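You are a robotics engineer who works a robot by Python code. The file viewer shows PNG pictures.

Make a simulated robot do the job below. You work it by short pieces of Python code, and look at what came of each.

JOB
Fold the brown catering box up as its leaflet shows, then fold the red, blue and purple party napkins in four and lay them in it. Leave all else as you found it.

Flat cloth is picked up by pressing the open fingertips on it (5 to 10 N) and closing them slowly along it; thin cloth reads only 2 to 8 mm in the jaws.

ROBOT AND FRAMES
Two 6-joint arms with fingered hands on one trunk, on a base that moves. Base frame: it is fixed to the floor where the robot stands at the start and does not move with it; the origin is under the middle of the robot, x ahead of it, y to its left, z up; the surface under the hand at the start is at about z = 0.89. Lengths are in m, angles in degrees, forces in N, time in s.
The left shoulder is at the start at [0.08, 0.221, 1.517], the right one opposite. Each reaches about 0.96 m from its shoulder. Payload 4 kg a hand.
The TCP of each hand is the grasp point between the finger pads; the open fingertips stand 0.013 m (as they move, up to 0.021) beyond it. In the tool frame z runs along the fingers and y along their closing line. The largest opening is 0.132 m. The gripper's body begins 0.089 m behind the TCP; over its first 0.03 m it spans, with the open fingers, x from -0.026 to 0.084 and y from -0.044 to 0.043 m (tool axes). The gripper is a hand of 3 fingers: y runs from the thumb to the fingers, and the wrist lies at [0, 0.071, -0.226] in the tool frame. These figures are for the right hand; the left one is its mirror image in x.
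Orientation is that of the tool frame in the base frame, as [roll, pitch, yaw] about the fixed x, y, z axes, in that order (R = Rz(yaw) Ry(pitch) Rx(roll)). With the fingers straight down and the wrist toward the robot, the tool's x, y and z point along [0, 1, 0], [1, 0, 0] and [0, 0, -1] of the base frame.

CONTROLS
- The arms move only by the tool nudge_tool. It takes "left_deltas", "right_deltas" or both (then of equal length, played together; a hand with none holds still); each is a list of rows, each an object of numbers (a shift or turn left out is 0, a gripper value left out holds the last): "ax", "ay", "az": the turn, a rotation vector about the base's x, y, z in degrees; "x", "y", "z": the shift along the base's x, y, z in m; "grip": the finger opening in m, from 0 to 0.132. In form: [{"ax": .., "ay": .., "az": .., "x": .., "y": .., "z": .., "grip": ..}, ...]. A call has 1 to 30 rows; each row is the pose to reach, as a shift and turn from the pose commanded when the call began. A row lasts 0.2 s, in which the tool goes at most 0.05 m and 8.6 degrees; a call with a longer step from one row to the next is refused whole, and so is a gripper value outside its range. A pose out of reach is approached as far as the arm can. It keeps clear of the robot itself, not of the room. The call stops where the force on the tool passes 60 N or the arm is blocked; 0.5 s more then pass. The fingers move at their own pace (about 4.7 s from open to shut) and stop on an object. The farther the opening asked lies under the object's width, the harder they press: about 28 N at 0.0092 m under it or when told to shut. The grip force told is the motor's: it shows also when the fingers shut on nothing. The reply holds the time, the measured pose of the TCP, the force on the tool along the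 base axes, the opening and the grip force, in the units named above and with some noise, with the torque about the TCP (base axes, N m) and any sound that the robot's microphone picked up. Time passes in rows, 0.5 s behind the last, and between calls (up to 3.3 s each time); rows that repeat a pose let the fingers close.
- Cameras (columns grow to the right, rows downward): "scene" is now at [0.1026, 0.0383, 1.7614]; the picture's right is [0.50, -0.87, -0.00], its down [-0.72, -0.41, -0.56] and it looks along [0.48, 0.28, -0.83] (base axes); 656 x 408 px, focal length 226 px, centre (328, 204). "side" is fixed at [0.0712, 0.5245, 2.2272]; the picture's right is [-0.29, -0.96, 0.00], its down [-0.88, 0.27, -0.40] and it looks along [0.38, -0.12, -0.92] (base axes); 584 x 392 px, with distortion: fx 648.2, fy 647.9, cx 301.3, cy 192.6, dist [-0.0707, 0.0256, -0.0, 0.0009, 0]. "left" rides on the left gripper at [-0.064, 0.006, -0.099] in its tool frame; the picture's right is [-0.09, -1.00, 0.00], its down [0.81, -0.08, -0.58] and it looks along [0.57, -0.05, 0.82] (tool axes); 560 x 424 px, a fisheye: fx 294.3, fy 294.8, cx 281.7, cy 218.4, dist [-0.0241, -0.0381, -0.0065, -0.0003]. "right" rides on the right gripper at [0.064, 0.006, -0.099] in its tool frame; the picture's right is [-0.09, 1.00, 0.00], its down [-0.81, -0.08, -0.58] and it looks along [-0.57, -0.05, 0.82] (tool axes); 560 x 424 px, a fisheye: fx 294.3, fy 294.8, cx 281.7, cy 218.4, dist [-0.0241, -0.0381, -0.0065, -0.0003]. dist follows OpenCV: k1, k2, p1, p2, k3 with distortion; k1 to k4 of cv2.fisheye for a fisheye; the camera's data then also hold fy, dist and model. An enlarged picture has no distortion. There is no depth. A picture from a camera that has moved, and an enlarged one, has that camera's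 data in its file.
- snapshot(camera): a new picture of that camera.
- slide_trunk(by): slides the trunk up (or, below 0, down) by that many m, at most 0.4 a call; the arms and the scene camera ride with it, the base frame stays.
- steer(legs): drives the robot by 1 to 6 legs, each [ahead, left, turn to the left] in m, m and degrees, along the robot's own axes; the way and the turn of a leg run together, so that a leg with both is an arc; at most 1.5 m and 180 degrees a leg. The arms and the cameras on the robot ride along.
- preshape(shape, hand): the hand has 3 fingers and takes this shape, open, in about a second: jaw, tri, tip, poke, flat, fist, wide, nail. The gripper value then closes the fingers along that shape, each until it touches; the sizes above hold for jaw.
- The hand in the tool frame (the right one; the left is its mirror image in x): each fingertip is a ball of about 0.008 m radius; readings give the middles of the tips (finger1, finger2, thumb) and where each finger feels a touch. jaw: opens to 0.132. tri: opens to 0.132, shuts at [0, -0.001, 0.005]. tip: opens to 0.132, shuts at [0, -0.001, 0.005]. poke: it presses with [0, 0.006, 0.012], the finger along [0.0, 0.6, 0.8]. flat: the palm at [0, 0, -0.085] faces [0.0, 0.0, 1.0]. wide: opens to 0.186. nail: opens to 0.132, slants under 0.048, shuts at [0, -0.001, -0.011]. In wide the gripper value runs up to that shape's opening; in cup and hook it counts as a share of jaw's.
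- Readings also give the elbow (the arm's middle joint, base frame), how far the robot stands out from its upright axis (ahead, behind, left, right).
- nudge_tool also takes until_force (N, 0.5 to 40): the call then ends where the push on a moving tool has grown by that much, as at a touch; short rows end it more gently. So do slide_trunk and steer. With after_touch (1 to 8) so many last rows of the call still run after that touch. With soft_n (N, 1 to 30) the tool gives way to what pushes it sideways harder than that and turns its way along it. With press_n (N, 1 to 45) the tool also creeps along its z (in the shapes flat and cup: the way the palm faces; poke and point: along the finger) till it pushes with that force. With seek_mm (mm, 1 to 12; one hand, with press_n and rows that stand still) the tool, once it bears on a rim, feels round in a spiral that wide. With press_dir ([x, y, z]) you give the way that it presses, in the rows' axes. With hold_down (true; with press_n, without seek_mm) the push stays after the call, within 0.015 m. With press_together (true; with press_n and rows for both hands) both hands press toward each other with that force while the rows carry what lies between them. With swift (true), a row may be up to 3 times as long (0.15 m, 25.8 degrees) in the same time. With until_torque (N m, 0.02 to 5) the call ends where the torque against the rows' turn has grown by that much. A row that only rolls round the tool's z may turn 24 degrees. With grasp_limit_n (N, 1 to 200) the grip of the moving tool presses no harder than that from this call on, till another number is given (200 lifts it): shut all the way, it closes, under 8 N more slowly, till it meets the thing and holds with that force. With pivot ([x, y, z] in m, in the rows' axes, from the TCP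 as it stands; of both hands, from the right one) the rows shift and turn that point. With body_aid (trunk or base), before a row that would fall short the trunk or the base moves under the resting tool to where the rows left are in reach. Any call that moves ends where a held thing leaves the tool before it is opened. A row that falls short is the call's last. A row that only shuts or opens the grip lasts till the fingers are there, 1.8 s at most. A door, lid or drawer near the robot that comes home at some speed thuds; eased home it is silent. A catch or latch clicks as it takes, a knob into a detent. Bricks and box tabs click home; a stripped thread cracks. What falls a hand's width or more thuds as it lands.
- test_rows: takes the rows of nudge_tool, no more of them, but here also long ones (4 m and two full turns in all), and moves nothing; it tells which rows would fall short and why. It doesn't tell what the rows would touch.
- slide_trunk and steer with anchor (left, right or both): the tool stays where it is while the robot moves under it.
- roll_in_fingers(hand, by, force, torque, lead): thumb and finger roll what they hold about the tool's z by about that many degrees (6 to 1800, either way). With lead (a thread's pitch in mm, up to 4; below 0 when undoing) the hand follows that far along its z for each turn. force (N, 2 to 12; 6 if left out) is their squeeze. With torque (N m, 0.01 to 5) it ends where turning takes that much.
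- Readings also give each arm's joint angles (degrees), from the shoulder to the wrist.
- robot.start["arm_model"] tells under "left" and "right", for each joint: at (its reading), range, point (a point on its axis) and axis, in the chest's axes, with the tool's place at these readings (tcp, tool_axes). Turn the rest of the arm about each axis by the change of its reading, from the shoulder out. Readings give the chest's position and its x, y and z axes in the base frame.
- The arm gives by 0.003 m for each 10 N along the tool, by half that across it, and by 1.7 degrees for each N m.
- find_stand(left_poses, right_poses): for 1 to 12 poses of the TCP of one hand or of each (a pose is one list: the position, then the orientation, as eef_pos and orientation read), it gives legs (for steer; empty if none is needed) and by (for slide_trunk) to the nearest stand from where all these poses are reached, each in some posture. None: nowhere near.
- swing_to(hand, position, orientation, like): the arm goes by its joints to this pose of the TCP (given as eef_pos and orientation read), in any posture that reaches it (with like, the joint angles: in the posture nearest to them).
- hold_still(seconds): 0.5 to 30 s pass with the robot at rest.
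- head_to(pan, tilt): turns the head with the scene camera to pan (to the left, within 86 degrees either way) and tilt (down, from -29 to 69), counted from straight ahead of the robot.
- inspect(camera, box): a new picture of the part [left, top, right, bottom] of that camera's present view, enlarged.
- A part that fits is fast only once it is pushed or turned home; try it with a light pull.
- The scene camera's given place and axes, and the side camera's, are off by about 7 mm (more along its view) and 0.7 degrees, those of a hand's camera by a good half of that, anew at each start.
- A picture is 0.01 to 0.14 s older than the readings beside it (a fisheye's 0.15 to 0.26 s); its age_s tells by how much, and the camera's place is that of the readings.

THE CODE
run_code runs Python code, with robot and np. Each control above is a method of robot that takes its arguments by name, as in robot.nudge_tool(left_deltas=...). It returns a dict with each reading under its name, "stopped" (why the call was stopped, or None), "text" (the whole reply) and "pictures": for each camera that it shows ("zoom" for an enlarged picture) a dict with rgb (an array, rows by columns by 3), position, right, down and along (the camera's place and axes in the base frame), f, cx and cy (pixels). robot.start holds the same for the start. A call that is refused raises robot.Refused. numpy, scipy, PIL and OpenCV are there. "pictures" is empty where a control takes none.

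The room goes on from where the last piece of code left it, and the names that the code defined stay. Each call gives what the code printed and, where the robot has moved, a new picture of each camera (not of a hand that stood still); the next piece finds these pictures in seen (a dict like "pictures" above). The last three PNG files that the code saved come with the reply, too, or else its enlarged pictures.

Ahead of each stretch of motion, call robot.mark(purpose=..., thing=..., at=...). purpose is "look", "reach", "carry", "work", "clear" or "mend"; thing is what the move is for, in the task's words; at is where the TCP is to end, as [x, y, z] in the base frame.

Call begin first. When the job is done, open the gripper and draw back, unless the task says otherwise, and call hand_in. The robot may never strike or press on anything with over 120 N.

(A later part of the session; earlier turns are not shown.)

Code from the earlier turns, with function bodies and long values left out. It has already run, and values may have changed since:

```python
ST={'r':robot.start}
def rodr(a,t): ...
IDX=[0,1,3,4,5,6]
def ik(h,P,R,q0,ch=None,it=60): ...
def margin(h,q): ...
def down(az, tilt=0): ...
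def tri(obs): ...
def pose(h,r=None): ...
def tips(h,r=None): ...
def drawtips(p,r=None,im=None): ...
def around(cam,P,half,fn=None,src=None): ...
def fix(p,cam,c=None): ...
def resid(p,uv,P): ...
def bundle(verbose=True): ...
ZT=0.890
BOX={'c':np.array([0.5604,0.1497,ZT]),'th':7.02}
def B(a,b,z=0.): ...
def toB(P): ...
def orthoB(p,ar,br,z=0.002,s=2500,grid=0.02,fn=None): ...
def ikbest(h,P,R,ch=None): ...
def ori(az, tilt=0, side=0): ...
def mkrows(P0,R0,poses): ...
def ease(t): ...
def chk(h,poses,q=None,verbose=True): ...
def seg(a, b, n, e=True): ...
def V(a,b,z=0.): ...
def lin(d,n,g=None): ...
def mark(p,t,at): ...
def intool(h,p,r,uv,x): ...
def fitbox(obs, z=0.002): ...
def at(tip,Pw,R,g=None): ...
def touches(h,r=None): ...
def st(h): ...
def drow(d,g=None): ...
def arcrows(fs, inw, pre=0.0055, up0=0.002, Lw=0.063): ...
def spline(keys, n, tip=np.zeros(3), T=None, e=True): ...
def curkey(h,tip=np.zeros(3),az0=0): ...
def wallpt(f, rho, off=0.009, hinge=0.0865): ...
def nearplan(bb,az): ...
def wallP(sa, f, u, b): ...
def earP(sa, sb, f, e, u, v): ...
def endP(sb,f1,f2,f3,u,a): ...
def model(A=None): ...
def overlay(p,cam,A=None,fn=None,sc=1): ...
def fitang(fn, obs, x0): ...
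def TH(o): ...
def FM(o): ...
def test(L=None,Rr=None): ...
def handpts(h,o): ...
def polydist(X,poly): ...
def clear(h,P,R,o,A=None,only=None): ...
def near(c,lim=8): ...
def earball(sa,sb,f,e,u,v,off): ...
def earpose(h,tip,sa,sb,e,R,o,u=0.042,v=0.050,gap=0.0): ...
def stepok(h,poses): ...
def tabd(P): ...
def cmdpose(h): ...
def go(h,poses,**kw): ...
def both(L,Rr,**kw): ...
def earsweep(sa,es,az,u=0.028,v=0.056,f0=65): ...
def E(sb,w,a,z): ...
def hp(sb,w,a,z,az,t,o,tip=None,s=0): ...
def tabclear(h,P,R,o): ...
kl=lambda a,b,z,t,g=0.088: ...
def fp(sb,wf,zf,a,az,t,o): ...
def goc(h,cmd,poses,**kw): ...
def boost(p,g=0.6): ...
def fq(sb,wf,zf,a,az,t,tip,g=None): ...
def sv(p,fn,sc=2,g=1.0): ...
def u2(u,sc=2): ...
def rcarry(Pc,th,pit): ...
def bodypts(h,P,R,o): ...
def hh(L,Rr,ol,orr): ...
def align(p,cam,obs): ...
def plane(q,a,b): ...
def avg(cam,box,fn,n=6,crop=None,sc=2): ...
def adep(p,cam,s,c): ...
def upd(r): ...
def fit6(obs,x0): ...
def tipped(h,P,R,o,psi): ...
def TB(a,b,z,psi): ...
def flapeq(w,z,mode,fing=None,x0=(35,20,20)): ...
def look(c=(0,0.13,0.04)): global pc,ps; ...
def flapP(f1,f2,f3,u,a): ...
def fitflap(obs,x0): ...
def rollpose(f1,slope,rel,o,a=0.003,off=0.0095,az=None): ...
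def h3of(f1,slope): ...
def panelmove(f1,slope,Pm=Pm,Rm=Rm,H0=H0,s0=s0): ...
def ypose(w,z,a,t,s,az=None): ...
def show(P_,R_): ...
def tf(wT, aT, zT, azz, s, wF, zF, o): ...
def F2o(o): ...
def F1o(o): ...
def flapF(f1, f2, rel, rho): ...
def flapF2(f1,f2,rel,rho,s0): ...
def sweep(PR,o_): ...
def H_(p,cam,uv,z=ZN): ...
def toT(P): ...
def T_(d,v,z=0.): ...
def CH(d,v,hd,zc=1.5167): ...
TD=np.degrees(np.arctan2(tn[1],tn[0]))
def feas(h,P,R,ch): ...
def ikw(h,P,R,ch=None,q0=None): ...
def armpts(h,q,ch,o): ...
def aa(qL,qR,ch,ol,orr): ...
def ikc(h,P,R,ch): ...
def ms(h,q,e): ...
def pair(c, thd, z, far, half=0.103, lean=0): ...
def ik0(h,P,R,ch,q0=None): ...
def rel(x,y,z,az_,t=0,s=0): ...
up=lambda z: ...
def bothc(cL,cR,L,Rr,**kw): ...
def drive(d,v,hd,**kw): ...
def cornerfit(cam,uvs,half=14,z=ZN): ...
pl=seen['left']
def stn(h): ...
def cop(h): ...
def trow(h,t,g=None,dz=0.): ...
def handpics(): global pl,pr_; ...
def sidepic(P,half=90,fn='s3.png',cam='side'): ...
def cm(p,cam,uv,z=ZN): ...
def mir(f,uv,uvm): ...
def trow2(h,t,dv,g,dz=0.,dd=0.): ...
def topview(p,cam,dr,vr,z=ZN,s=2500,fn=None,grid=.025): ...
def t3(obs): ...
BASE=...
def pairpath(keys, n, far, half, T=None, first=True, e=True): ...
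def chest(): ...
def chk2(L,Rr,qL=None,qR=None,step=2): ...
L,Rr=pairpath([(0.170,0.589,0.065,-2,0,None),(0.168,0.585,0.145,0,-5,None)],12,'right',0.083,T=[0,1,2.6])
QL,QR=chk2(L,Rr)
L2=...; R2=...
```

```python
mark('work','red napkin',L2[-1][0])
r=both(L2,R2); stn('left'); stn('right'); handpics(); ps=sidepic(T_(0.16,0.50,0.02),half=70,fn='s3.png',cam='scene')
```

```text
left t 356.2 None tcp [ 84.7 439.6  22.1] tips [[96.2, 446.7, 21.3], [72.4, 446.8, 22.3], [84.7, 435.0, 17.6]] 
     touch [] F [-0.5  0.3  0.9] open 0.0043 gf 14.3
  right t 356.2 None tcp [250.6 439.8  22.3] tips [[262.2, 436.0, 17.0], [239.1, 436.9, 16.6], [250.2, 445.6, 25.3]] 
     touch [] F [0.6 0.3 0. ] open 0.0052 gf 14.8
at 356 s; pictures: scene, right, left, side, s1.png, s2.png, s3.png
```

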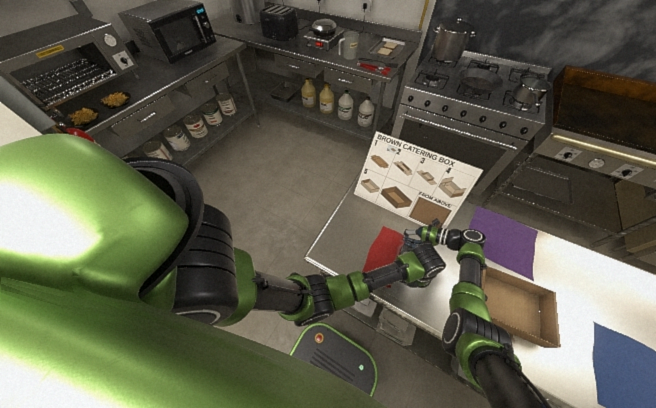

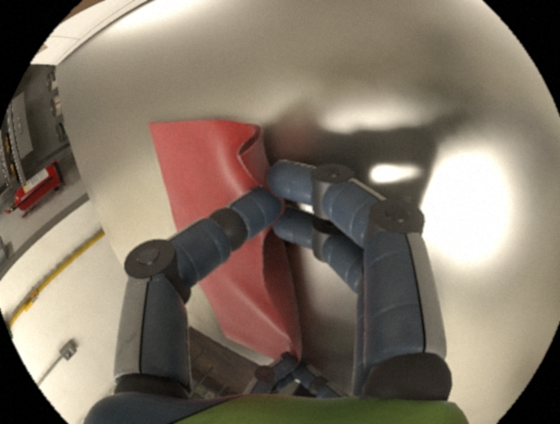

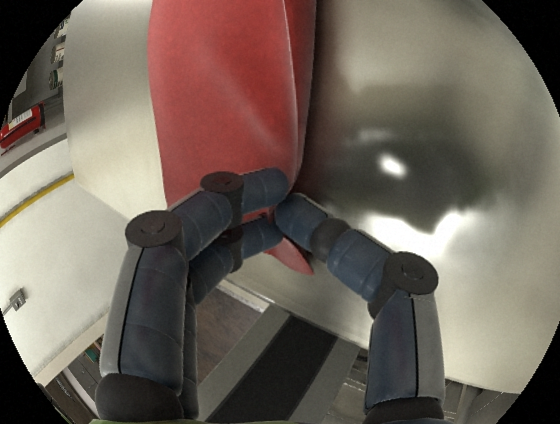

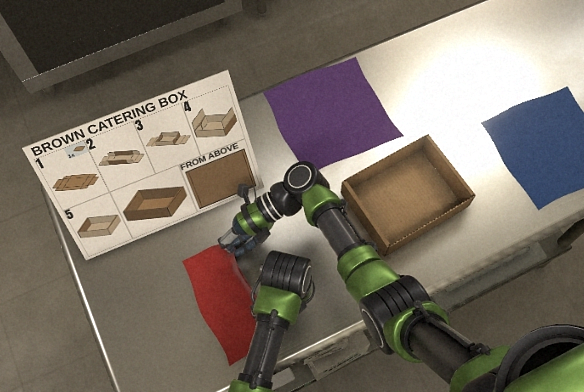

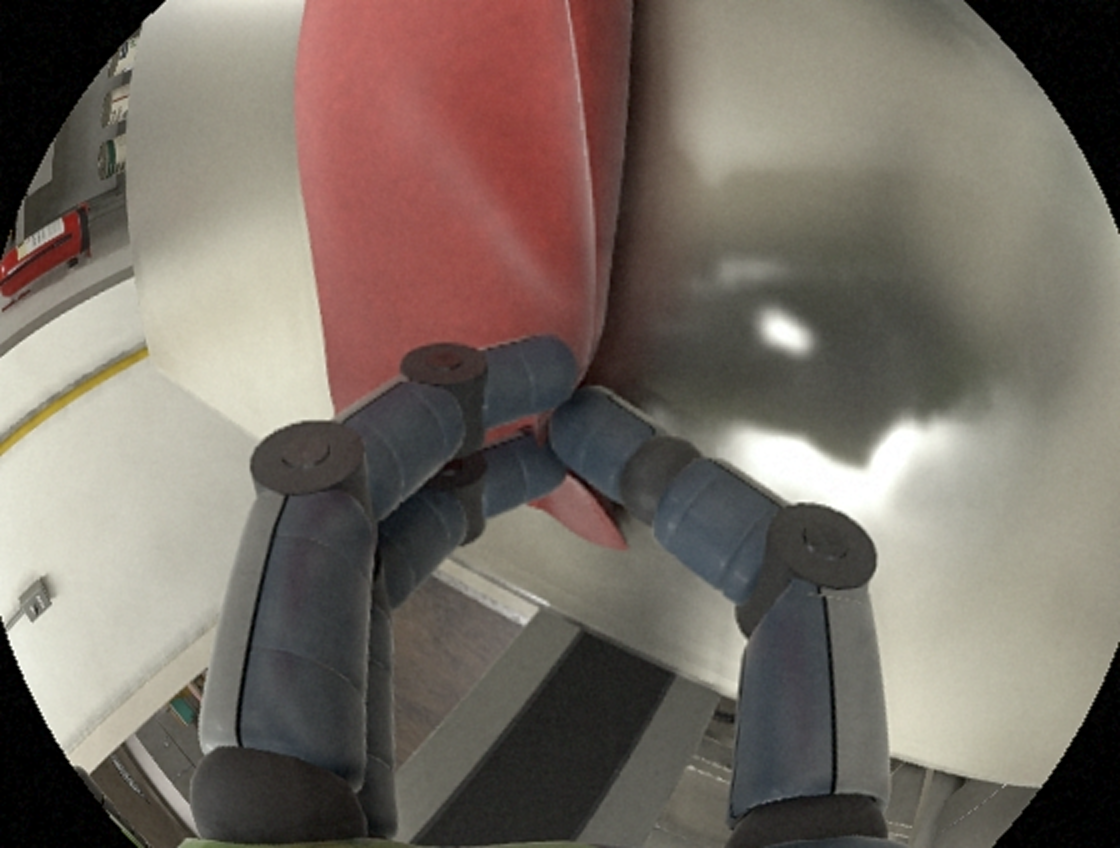

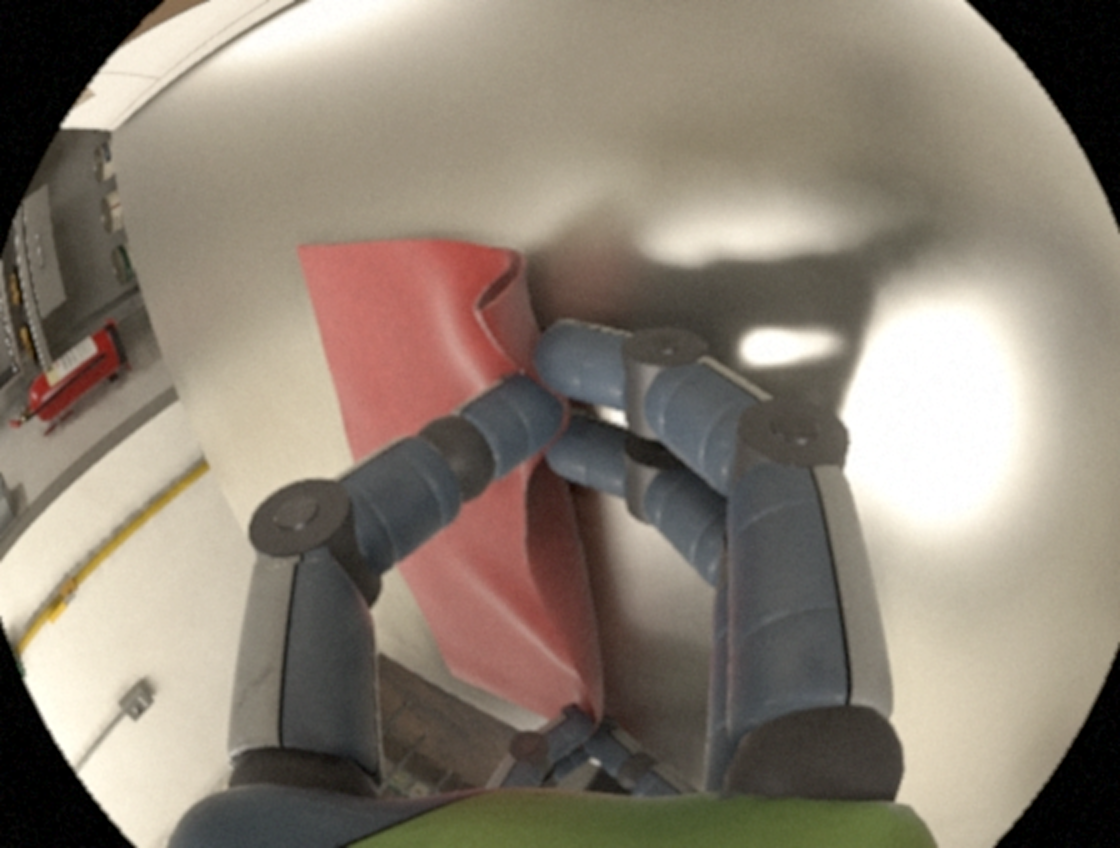

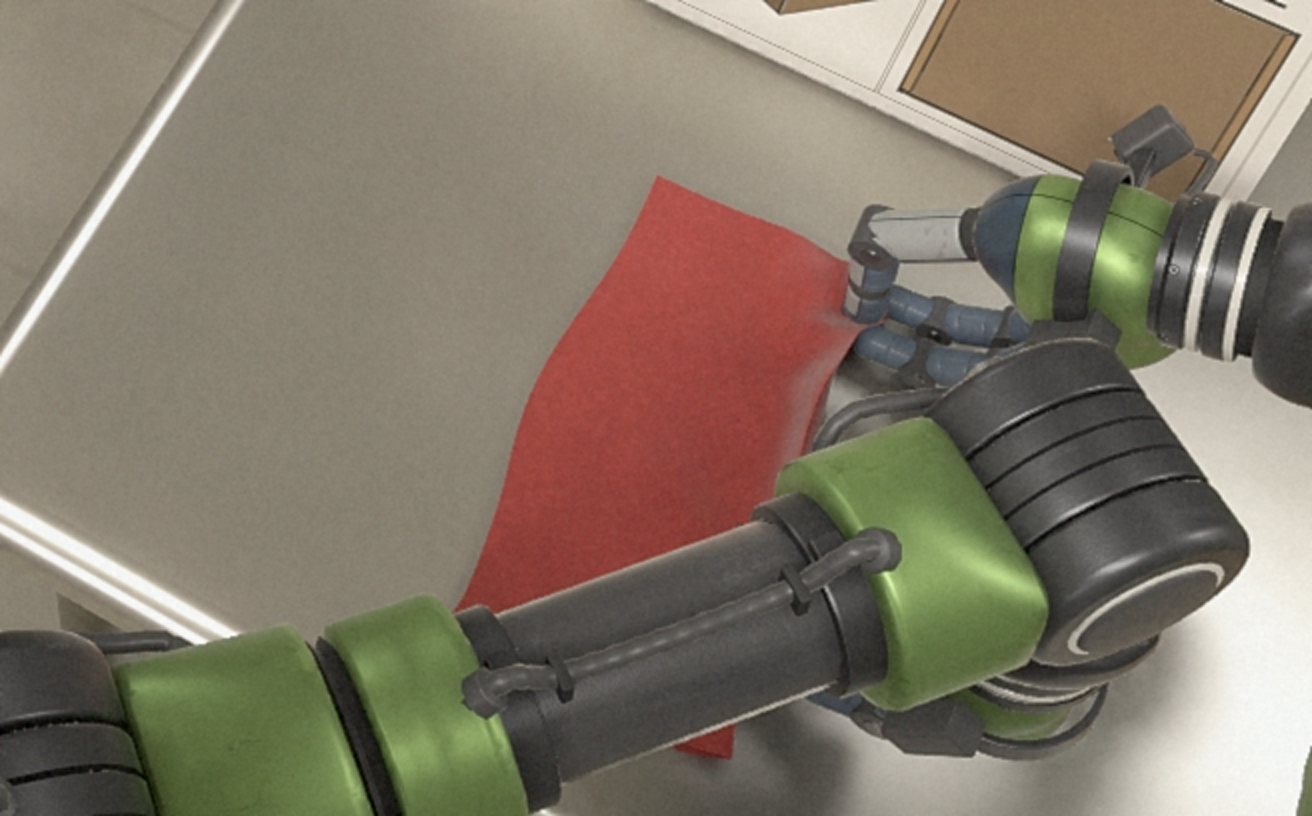

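```python
def fz(h,P,R,ch):
    q,e=ikbest(h,P,R,ch); return ms(h,q,e)
for h in ('left','right'):
  for az in (0,180):
    print(h,'az',az)
    for zc in (1.517,1.585):
      for d0 in (-0.353,-0.45,-0.52):
        print('  zc',zc,'d',d0,[ (v0,fz(h,T_(0.165,0.49,0.014),ori(TD+az),CH(d0,v0,8.5,zc)),fz(h,T_(0.165,0.49,0.15),ori(TD+az),CH(d0,v0,8.5,zc))) for v0 in (0.478,0.3,0.15,0.05)])
```

```text
left az 0
  zc 1.517 d -0.353 [(0.478, 'NO', 'NO'), (0.3, 'NO', 'NO'), (0.15, 'NO', 'NO'), (0.05, 'NO', 'NO')]
  zc 1.517 d -0.45 [(0.478, 'NO(elbow)', 'NO'), (0.3, 'NO(elbow)', 'NO'), (0.15, 'NO(elbow)', 'NO'), (0.05, 'NO(elbow)', 'NO')]
  zc 1.517 d -0.52 [(0.478, 'NO(elbow)', 'NO(elbow)'), (0.3, 'NO', 'NO(elbow)'), (0.15, 'NO', 'NO(elbow)'), (0.05, 'NO(elbow)', 'NO(elbow)')]
  zc 1.585 d -0.353 [(0.478, ' 15(elbow)', 'NO'), (0.3, '  1', 'NO'), (0.15, '  5', 'NO'), (0.05, ' 10(elbow)', 'NO')]
  zc 1.585 d -0.45 [(0.478, 'NO(elbow)', '  5(elbow)'), (0.3, 'NO', 'NO'), (0.15, 'NO(elbow)', 'NO'), (0.05, 'NO', 'NO(elbow)')]
  zc 1.585 d -0.52 [(0.478, 'NO', 'NO(elbow)'), (0.3, 'NO(elbow)', 'NO'), (0.15, 'NO(elbow)', 'NO(elbow)'), (0.05, 'NO', 'NO')]
left az 180
  zc 1.517 d -0.353 [(0.478, ' 26', ' 18'), (0.3, 'NO', 'NO'), (0.15, ' 13', '  8'), (0.05, ' 28', ' 20')]
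  zc 1.517 d -0.45 [(0.478, ' 23', ' 15'), (0.3, 'NO', 'NO'), (0.15, ' 10', '  5'), (0.05, ' 24', ' 16')]
  zc 1.517 d -0.52 [(0.478, ' 23', ' 14'), (0.3, 'NO', 'NO'), (0.15, ' 10', '  5'), (0.05, ' 25', ' 15')]
  zc 1.585 d -0.353 [(0.478, ' 32', ' 22'), (0.3, 'NO', 'NO'), (0.15, ' 17', ' 10'), (0.05, ' 34', ' 23')]
  zc 1.585 d -0.45 [(0.478, ' 30', ' 18'), (0.3, 'NO', 'NO'), (0.15, ' 14', '  7'), (0.05, ' 32', ' 20')]
  zc 1.585 d -0.52 [(0.478, 'NO(elbow)', ' 18'), (0.3, 'NO', 'NO'), (0.15, ' 18(elbow)', '  7'), (0.05, 'NO(elbow)', ' 19')]
right az 0
  zc 1.517 d -0.353 [(0.478, 'NO', 'NO'), (0.3, 'NO(elbow)', 'NO'), (0.15, 'NO(elbow)', 'NO(elbow)'), (0.05, 'NO', 'NO(elbow)')]
  zc 1.517 d -0.45 [(0.478, 'NO(elbow)', 'NO'), (0.3, 'NO(elbow)', 'NO(elbow)'), (0.15, 'NO(elbow)', 'NO'), (0.05, 'NO(elbow)', 'NO')]
  zc 1.517 d -0.52 [(0.478, 'NO', 'NO(elbow)'), (0.3, 'NO(elbow)', 'NO(elbow)'), (0.15, 'NO(elbow)', 'NO(elbow)'), (0.05, 'NO(elbow)', 'NO(elbow)')]
  zc 1.585 d -0.353 [(0.478, 'NO(elbow)', 'NO'), (0.3, 'NO(elbow)', 'NO(elbow)'), (0.15, 'NO(elbow)', 'NO(elbow)'), (0.05, 'NO(elbow)', 'NO(elbow)')]
  zc 1.585 d -0.45 [(0.478, 'NO(elbow)', 'NO(elbow)'), (0.3, 'NO(elbow)', 'NO'), (0.15, 'NO(elbow)', 'NO(elbow)'), (0.05, 'NO(elbow)', 'NO(elbow)')]
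  zc 1.585 d -0.52 [(0.478, 'NO', 'NO(elbow)'), (0.3, 'NO', 'NO(elbow)'), (0.15, 'NO', 'NO(elbow)'), (0.05, 'NO', 'NO(elbow)')]
right az 180
  zc 1.517 d -0.353 [(0.478, ' 30', ' 21'), (0.3, ' 50', ' 36'), (0.15, 'NO(elbow)', ' 17(elbow)'), (0.05, 'NO(elbow)', 'NO(elbow)')]
  zc 1.517 d -0.45 [(0.478, ' 26', ' 18'), (0.3, 'NO(elbow)', ' 37'), (0.15, 'NO(elbow)', 'NO(elbow)'), (0.05, 'NO(elbow)', 'NO(elbow)')]
  zc 1.517 d -0.52 [(0.478, ' 28', ' 17'), (0.3, 'NO(elbow)', 'NO(elbow)'), (0.15, 'NO(elbow)', 'NO(elbow)'), (0.05, 'NO(elbow)', 'NO(elbow)')]
  zc 1.585 d -0.353 [(0.478, ' 36', ' 25'), (0.3, ' 19(elbow)', ' 44'), (0.15, 'NO(elbow)', 'NO(elbow)'), (0.05, 'NO(elbow)', 'NO(elbow)')]
  zc 1.585 d -0.45 [(0.478, ' 35', ' 21'), (0.3, 'NO(elbow)', ' 36'), (0.15, 'NO(elbow)', 'NO(elbow)'), (0.05, 'NO(elbow)', 'NO(elbow)')]
  zc 1.585 d -0.52 [(0.478, 'NO(elbow)', ' 21'), (0.3, 'NO(elbow)', 'NO(elbow)'), (0.15, 'NO(elbow)', 'NO(elbow)'), (0.05, 'NO(elbow)', 'NO(elbow)')]
at 356 s; pictures: none, as the robot has not moved
```

```python
kL=curkey('left',az0=TD+90); kR=curkey('right',az0=TD-90)
T=[0,3.5,7,11,16]
L=spline([kL,(T_(0.085,0.426,0.028),TD+90,-30,0,0.03),(T_(0.087,0.395,0.058),TD+90,-26,0,0.03),(T_(0.11,0.42,0.105),TD+95,-14,0,0.03),(T_(0.15,0.475,0.125),TD+105,0,0,0.03)],16,T=T,e=False)
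Rr=spline([kR,(T_(0.2506,0.426,0.028),TD-90,30,0,0.03),(T_(0.25,0.385,0.06),TD-90,26,0,0.03),(T_(0.21,0.28,0.14),TD-90,12,0,0.03),(T_(0.14,0.19,0.19),TD-90,0,0,0.03)],16,T=T,e=False)
print(test(L,Rr)); QL,QR=chk2(L,Rr,step=1)
print(stepok('left',L),stepok('right',Rr))
for v0 in (0.478,0.4,0.3,0.2,0.1,0.05):
    q,e=ik('left',L[-1][0],L[-1][1],QL[-1],CH(-0.353,v0,8.5),150); print(v0,ms('left',q,e),q[IDX].round(0))
```

```text
right hand would fall short: row 14, 15, 16 (row 14: joint 5 at its end (1 is at the shoulder); short by 0.027 m and 2.0 degrees; no clear posture reaches the last pose from here; it does with the base -0.2 m ahead and 0.0 to the left; it does with the tool turned by [2.0, -15.0, 0.0] degrees about the base axes; with body_aid the robot looks for a place from which the rows are in reach)
left fingertips at the last pose, as now bent (base frame): [[0.444, 0.557, 1.011], [0.422, 0.547, 1.012], [0.438, 0.541, 1.014]]
right fingertips at the last pose, as now bent (base frame): [[0.481, 0.259, 1.077], [0.457, 0.256, 1.077], [0.467, 0.27, 1.079]]
False
left bad [] min margin 24.3 end [-21.  10. 101.  32. -85. 131.]
right bad [(12, np.float64(0.004)), (13, np.float64(0.026)), (14, np.float64(0.046)), (15, np.float64(0.065))] min margin 0.0 end [  18.   14.  107.   48. -115.   99.]
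[(28, 'fore', 'fore'), (27, 'fore', 'fore'), (26, 'fore', 'fore'), (25, 'fore', 'fore'), (23, 'fore', 'fore'), (23, 'ball2', 'fore'), (28, 'ball2', 'fore'), (42, 'cam', 'palm'), (42, 'cam', 'th2.4'), (44, 'cam', 'th2.0'), (66, 'cam', 'th2.0'), (82, 'palm', 'th2.0'), (99, 'palm', 'th2.0'), (125, 'palm', 'th2.0'), (153, 'palm', 'th2.0'), (183, 'palm', 'th2.0')]
left max step [0.017 3.796] 16
right max step [0.039 4.101] 16
True True
0.478  29 [-21.  10. 100.  32. -85. 130.]
0.4  23 [-11.   7. 104.  35. -91. 123.]
0.3  15 [  3.   6. 105.  40. -99. 113.]
0.2   7 [  17.    9.  102.   42. -107.  103.]
0.1   1 [  29.   14.   95.   43. -113.   93.]
0.05 NO [  34.   18.   89.   42. -115.   87.]
at 356 s; pictures: scene, side
```

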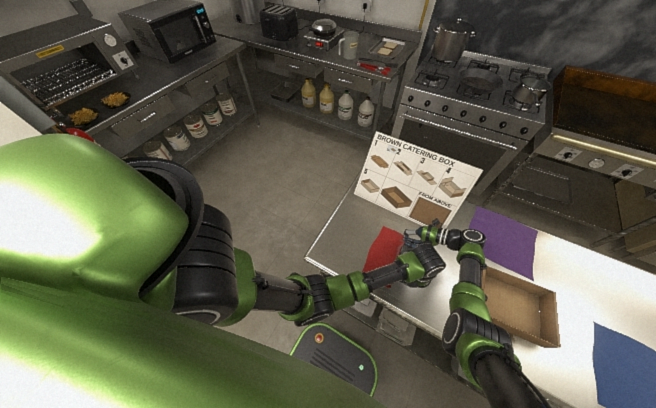

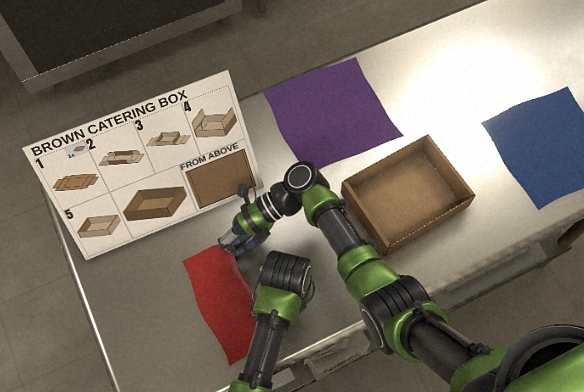

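```python
L=spline([kL,(T_(0.085,0.426,0.028),TD+90,-30,0,0.03),(T_(0.087,0.40,0.056),TD+92,-26,0,0.03),(T_(0.11,0.43,0.095),TD+106,-13,0,0.03),(T_(0.15,0.485,0.11),TD+128,0,0,0.03)],16,T=T,e=False)
Rr=spline([kR,(T_(0.2506,0.426,0.028),TD-90,30,0,0.03),(T_(0.25,0.385,0.06),TD-90,26,0,0.03),(T_(0.225,0.29,0.125),TD-96,14,0,0.03),(T_(0.18,0.21,0.15),TD-110,5,0,0.03)],16,T=T,e=False)
print(test(L,Rr)); QL,QR=chk2(L,Rr,step=1)
print(stepok('left',L),stepok('right',Rr))
for v0 in (0.478,0.4,0.3,0.2,0.1,0.05):
    q,e=ik('left',L[-1][0],L[-1][1],QL[-1],CH(-0.353,v0,8.5),150); print(v0,ms('left',q,e),q[IDX].round(0))
# the later poses from the stand by the box
for v0 in (0.1,0.07,0.04):
    ch=CH(-0.353,v0,8.5); q0=[30,14,0,90,20,-95,150]
    out=[]
    for P,R in [(T_(0.165,0.49,0.014),ori(TD+180)),(T_(0.165,0.49,0.16),ori(TD+180)),(T_(0.18,0.3,0.22),ori(TD+140)),(B(0,0.09,0.21),ori(BOX['th']+90)),(B(0,0.09,0.13),ori(BOX['th']+90)),(B(0,-0.05,0.03),ori(BOX['th']+90))]:
        q,e=ik('left',P,R,q0,ch,200); q0=q; out.append(ms('left',q,e))
    print(v0,out)
```

```text
True
left bad [] min margin 21.0 end [-22.   6. 103.  19. -74. 151.]
right bad [] min margin 10.5 end [  17.   12.  101.   47. -104.  109.]
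[(27, 'fore', 'fore'), (27, 'fore', 'fore'), (26, 'fore', 'fore'), (26, 'fore', 'fore'), (25, 'fore', 'fore'), (27, 'ball2', 'fore'), (33, 'ball2', 'fore'), (45, 'cam', 'palm'), (49, 'cam', 'th2.2'), (62, 'cam', 'th2.0'), (88, 'palm', 'th2.0'), (98, 'palm', 'th2.0'), (114, 'palm', 'th2.0'), (135, 'th2.4', 'th2.0'), (157, 'th2.0', 'th2.0'), (181, 'th2.0', 'th2.0')]
left max step [0.016 5.69 ] 16
right max step [0.033 3.977] 16
True True
0.478  21 [-22.   6. 103.  19. -74. 151.]
0.4  30 [-12.   3. 107.  25. -78. 142.]
0.3  29 [  3.   2. 108.  32. -85. 129.]
0.2  22 [ 18.   4. 105.  37. -93. 118.]
0.1  16 [ 30.  10.  97.  40. -99. 108.]
0.05  14 [  35.   15.   92.   41. -101.  103.]
0.1 [' 21', ' 13', ' 19', ' 12', ' 21', ' 47']
0.07 [' 25', ' 17', ' 17', ' 10', ' 19', ' 44']
0.04 [' 29', ' 20', ' 16', '  7', ' 17', ' 42']
at 356 s; pictures: scene, side
```

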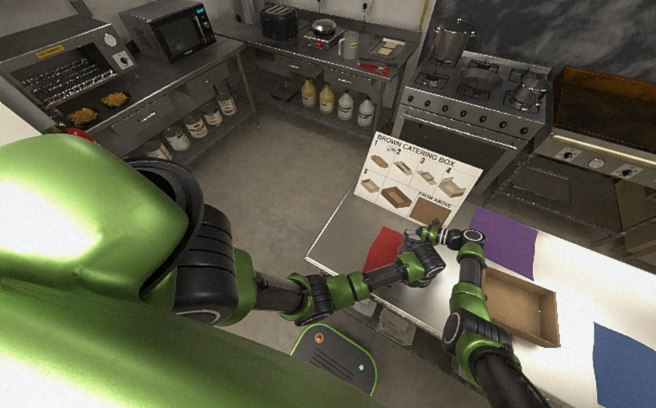

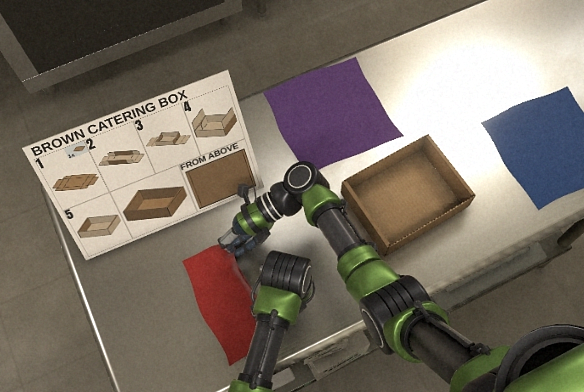

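```python
mark('clear','red napkin',L[-1][0])
r=both(L,Rr); stn('left'); stn('right'); handpics(); ps=sidepic(T_(0.16,0.49,0.02),half=60,fn='s3.png',cam='scene')
```

```text
left t 360.0 None tcp [150.3 485.3 109.9] tips [[145.6, 510.7, 105.3], [126.7, 496.4, 104.5], [164.1, 466.7, 105.5]] 
     touch [] F [ 0.  -0.6  2.3] open 0.0302 gf 0.0
  right t 360.0 None tcp [179.5 210.1 149.6] tips [[183.6, 185.2, 142.7], [160.7, 193.2, 142.5], [188.0, 232.4, 147.3]] 
     touch [] F [ 0.3 -0.1 -0.3] open 0.0307 gf 0.0
at 360 s; pictures: scene, right, left, side, s1.png, s2.png, s3.png
```

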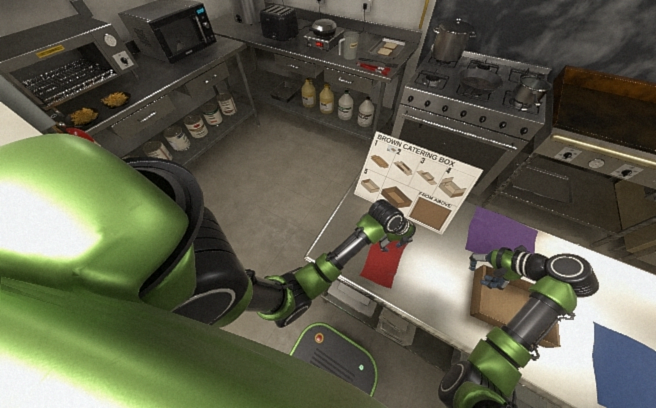

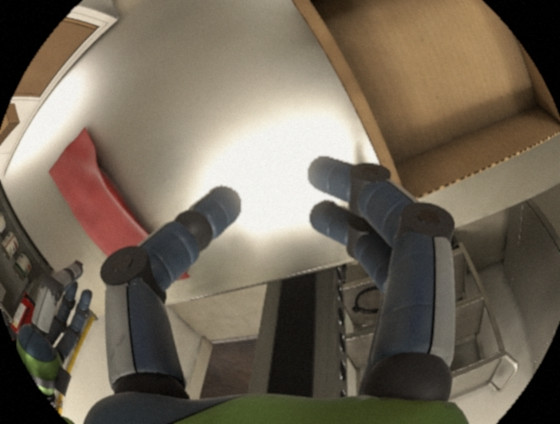

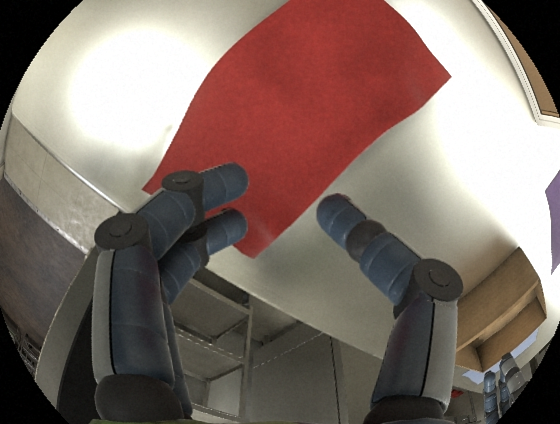

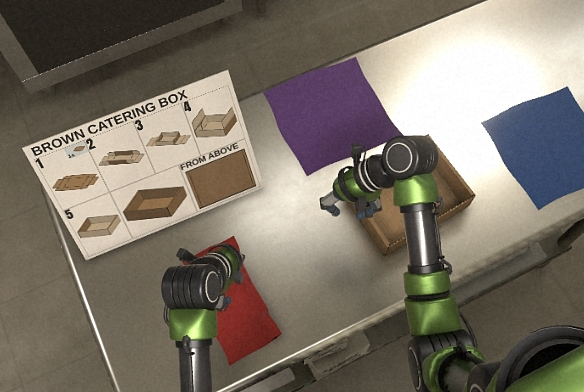

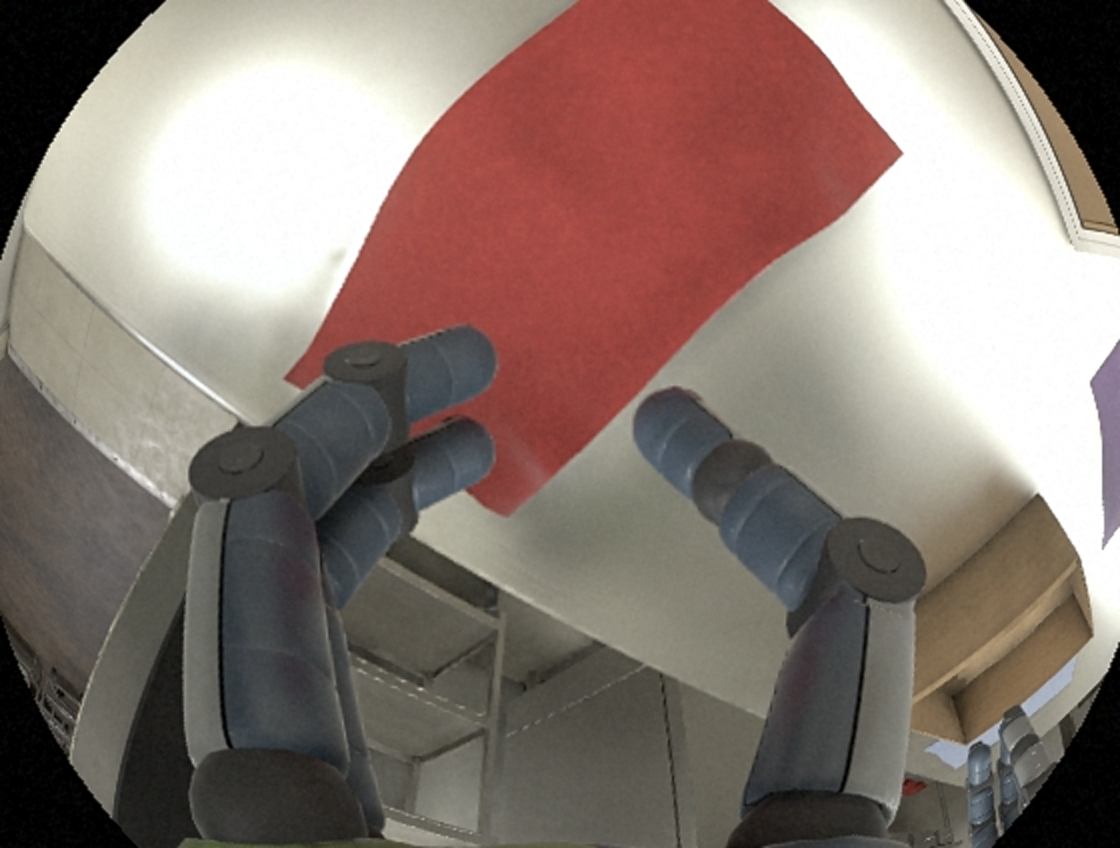

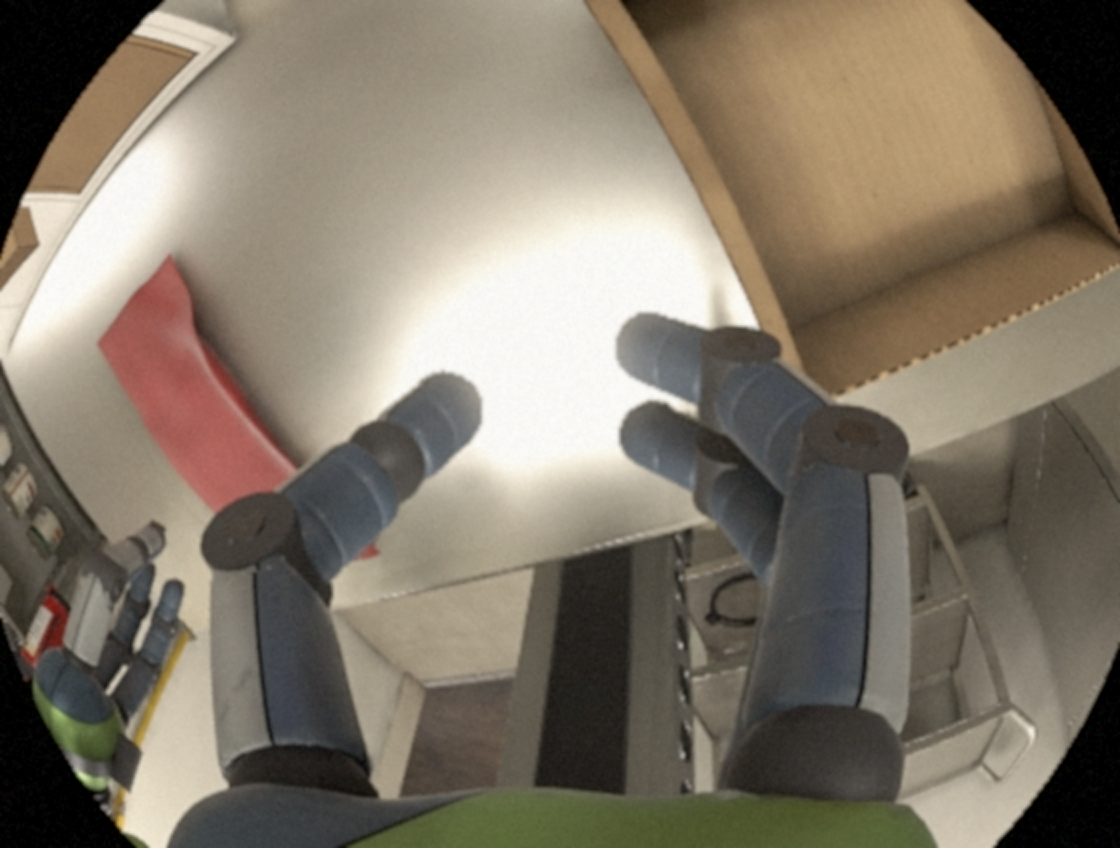

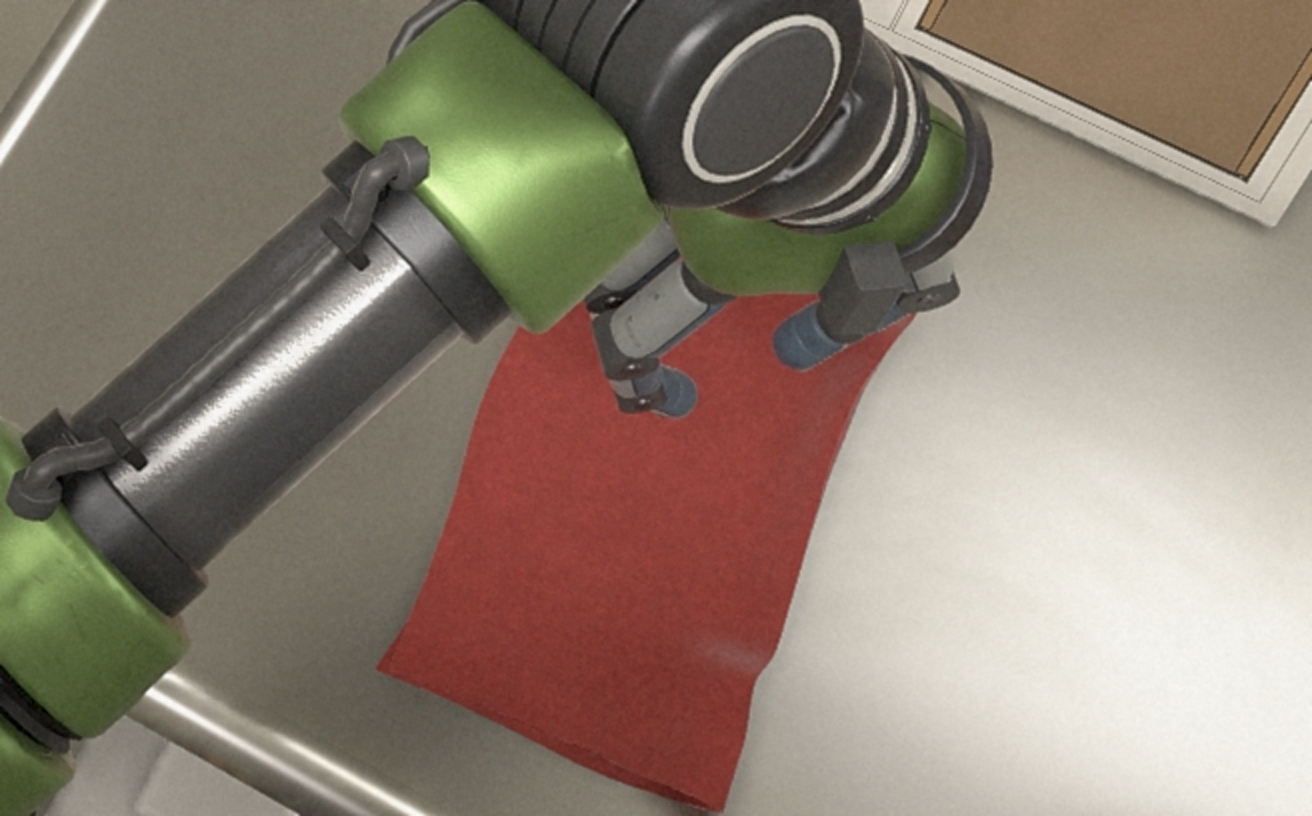

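```python
topview(pl,'left',(0.0,0.32),(0.38,0.62),fn='s1.png',s=3000);
mark('reach','red napkin',pose('left')[0])
r=drive(-0.353,0.08,8.5,anchor='left'); stn('left'); stn('right'); print(r['left_joint angles'])
ps=sidepic(T_(0.16,0.49,0.02),half=50,fn='s2.png',cam='scene')
topview(ps,'scene',(0.0,0.32),(0.38,0.62),fn='s3.png',s=3000);
```

```text
leg [ 0.001 -0.398] 0.0
t 368.2 None at [-0.3541  0.0844  0.    ] 8.5
  left t 368.2 None tcp [150.1 488.3 109.8] tips [[145.3, 513.7, 105.2], [126.4, 499.3, 104.4], [163.9, 469.7, 105.4]] 
     touch [] F [ 0.6 -0.8  2.5] open 0.0302 gf 0.1
  right t 368.2 None tcp [ 180.5 -184.   150.2] tips [[184.6, -209.0, 143.3], [161.7, -201.0, 143.2], [188.9, -161.8, 147.9]] 
     touch [] F [ 0.3 -0.1 -0.1] open 0.0307 gf 0.1
[32.8, 11.3, 0.0, 96.8, 40.7, -100.3, 105.6]
at 368 s; pictures: scene, right, side, s1.png, s2.png, s3.png
```

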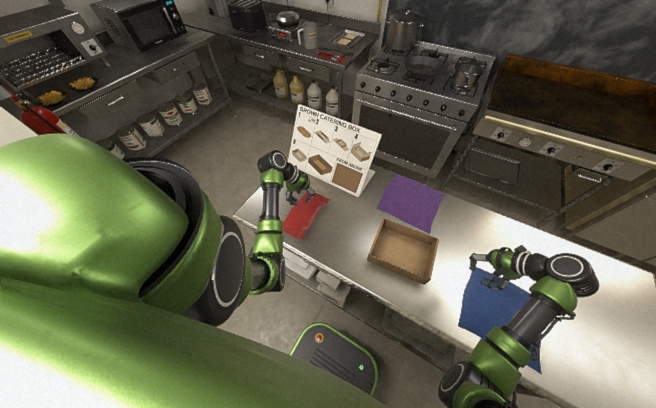

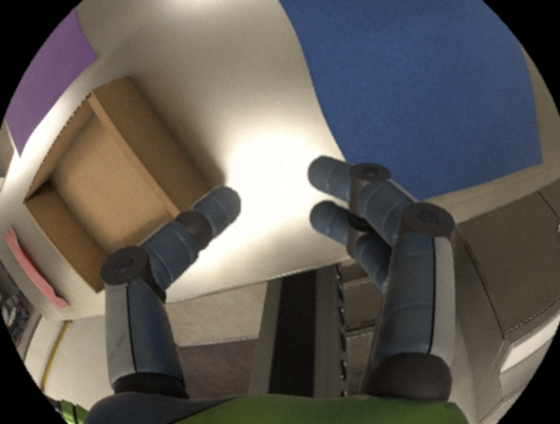

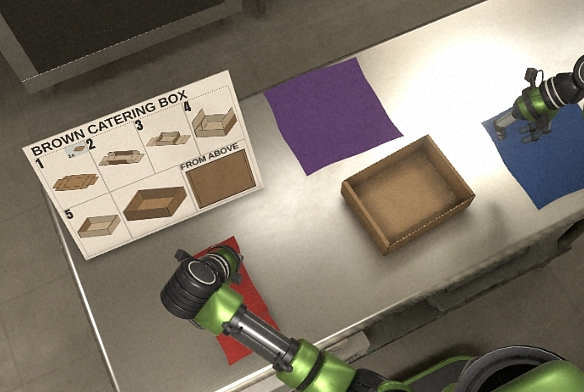

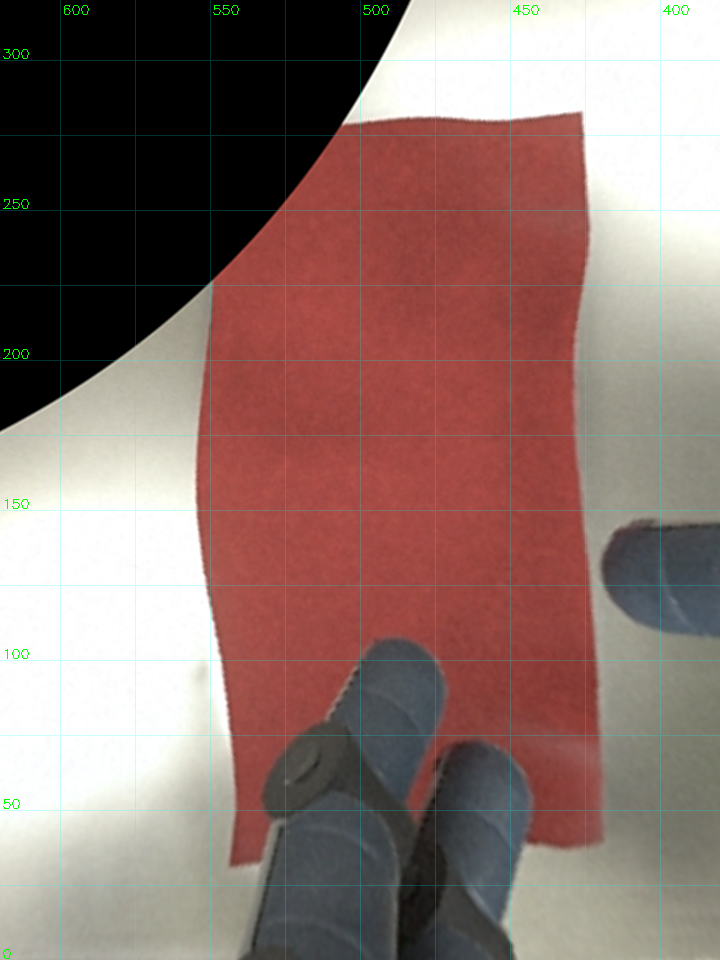

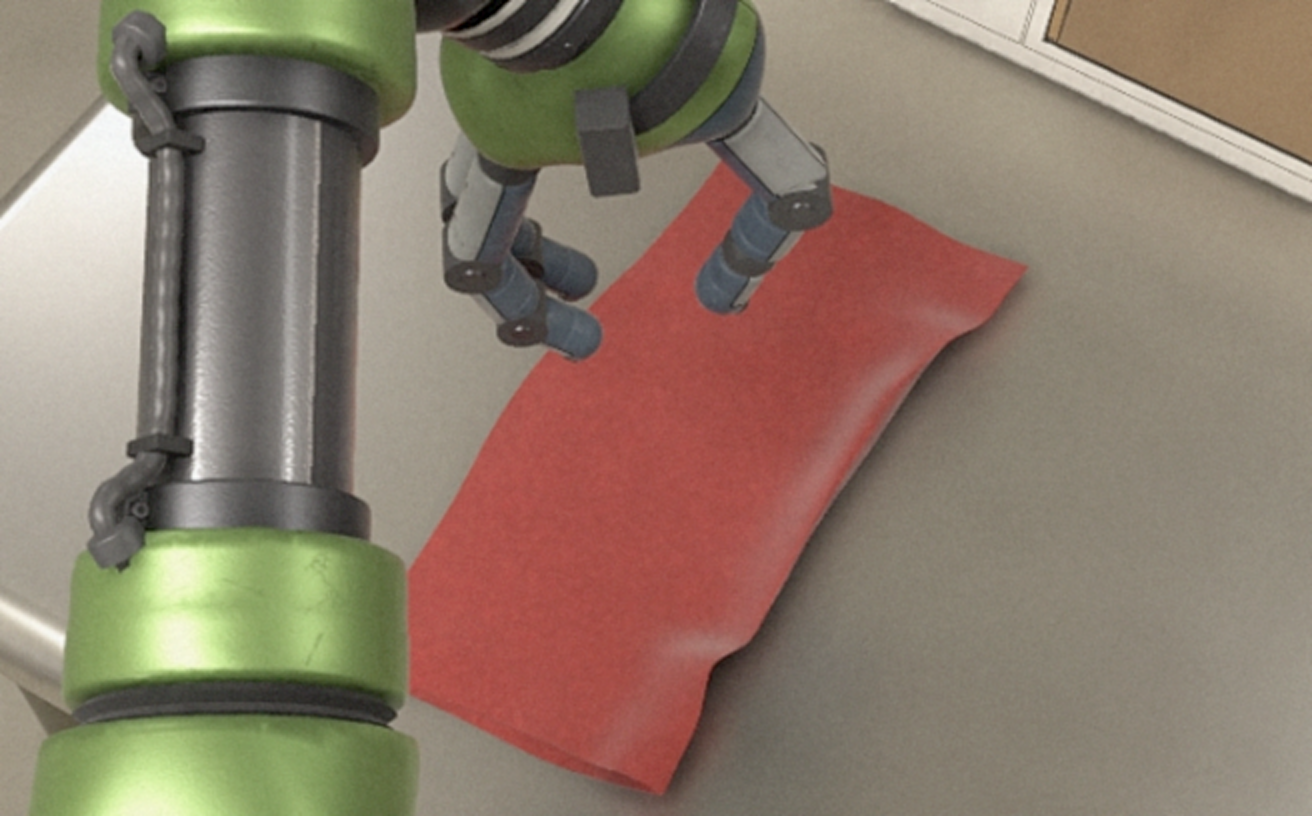

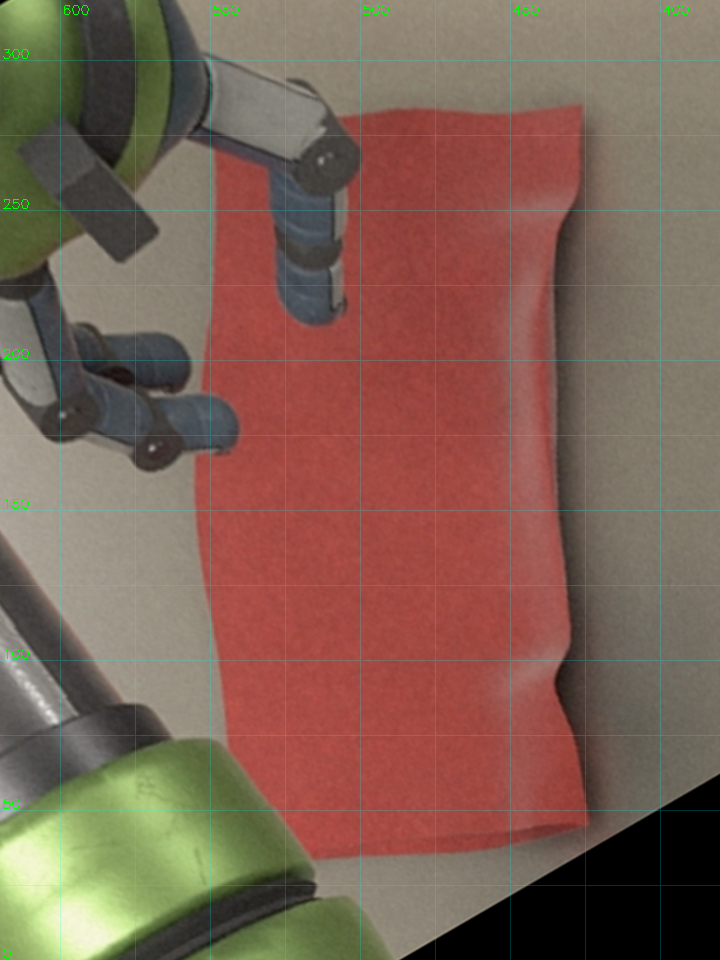

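```python
k=curkey('left',az0=TD+130)
tg=T_(0.159,0.492,0.021)
L=spline([k,(T_(0.157,0.491,0.055),TD+168,0,0,0.025),(tg,TD+180,-0.15,0,0.025)],10)
print(test(L),stepok('left',L)); chk('left',L)
mark('reach','red napkin',tg)
r=go('left',L); stn('left'); print(curkey('left',az0=TD+180)[1:4]); handpics()
BASE['left']=(np.array(ST['r']['left_ft_force']),np.array(ST['r']['left_moment']))
topview(pl,'left',(0.0,0.32),(0.38,0.62),z=ZT+0.004,fn='s2.png',s=3000);
ps=sidepic(T_(0.16,0.49,0.02),half=50,fn='s3.png',cam='scene')
```

```text
left max step [0.013 6.789] 10
True True
left bad [] min margin 17.3 end [ 28.   4.  90.  20. -60. 148.]
  left t 370.9 None tcp [158.8 492.   21.1] tips [[137.6, 504.7, 14.6], [138.7, 480.4, 16.2], [180.3, 492.0, 16.9]] 
     touch [] F [-0.5 -1.1  3.1] open 0.0235 gf 0.0
(np.float64(188.70034906549597), np.float64(-0.09999939076516122), np.float64(-0.20000030461533191))
at 371 s; pictures: scene, left, side, s1.png, s2.png, s3.png
```

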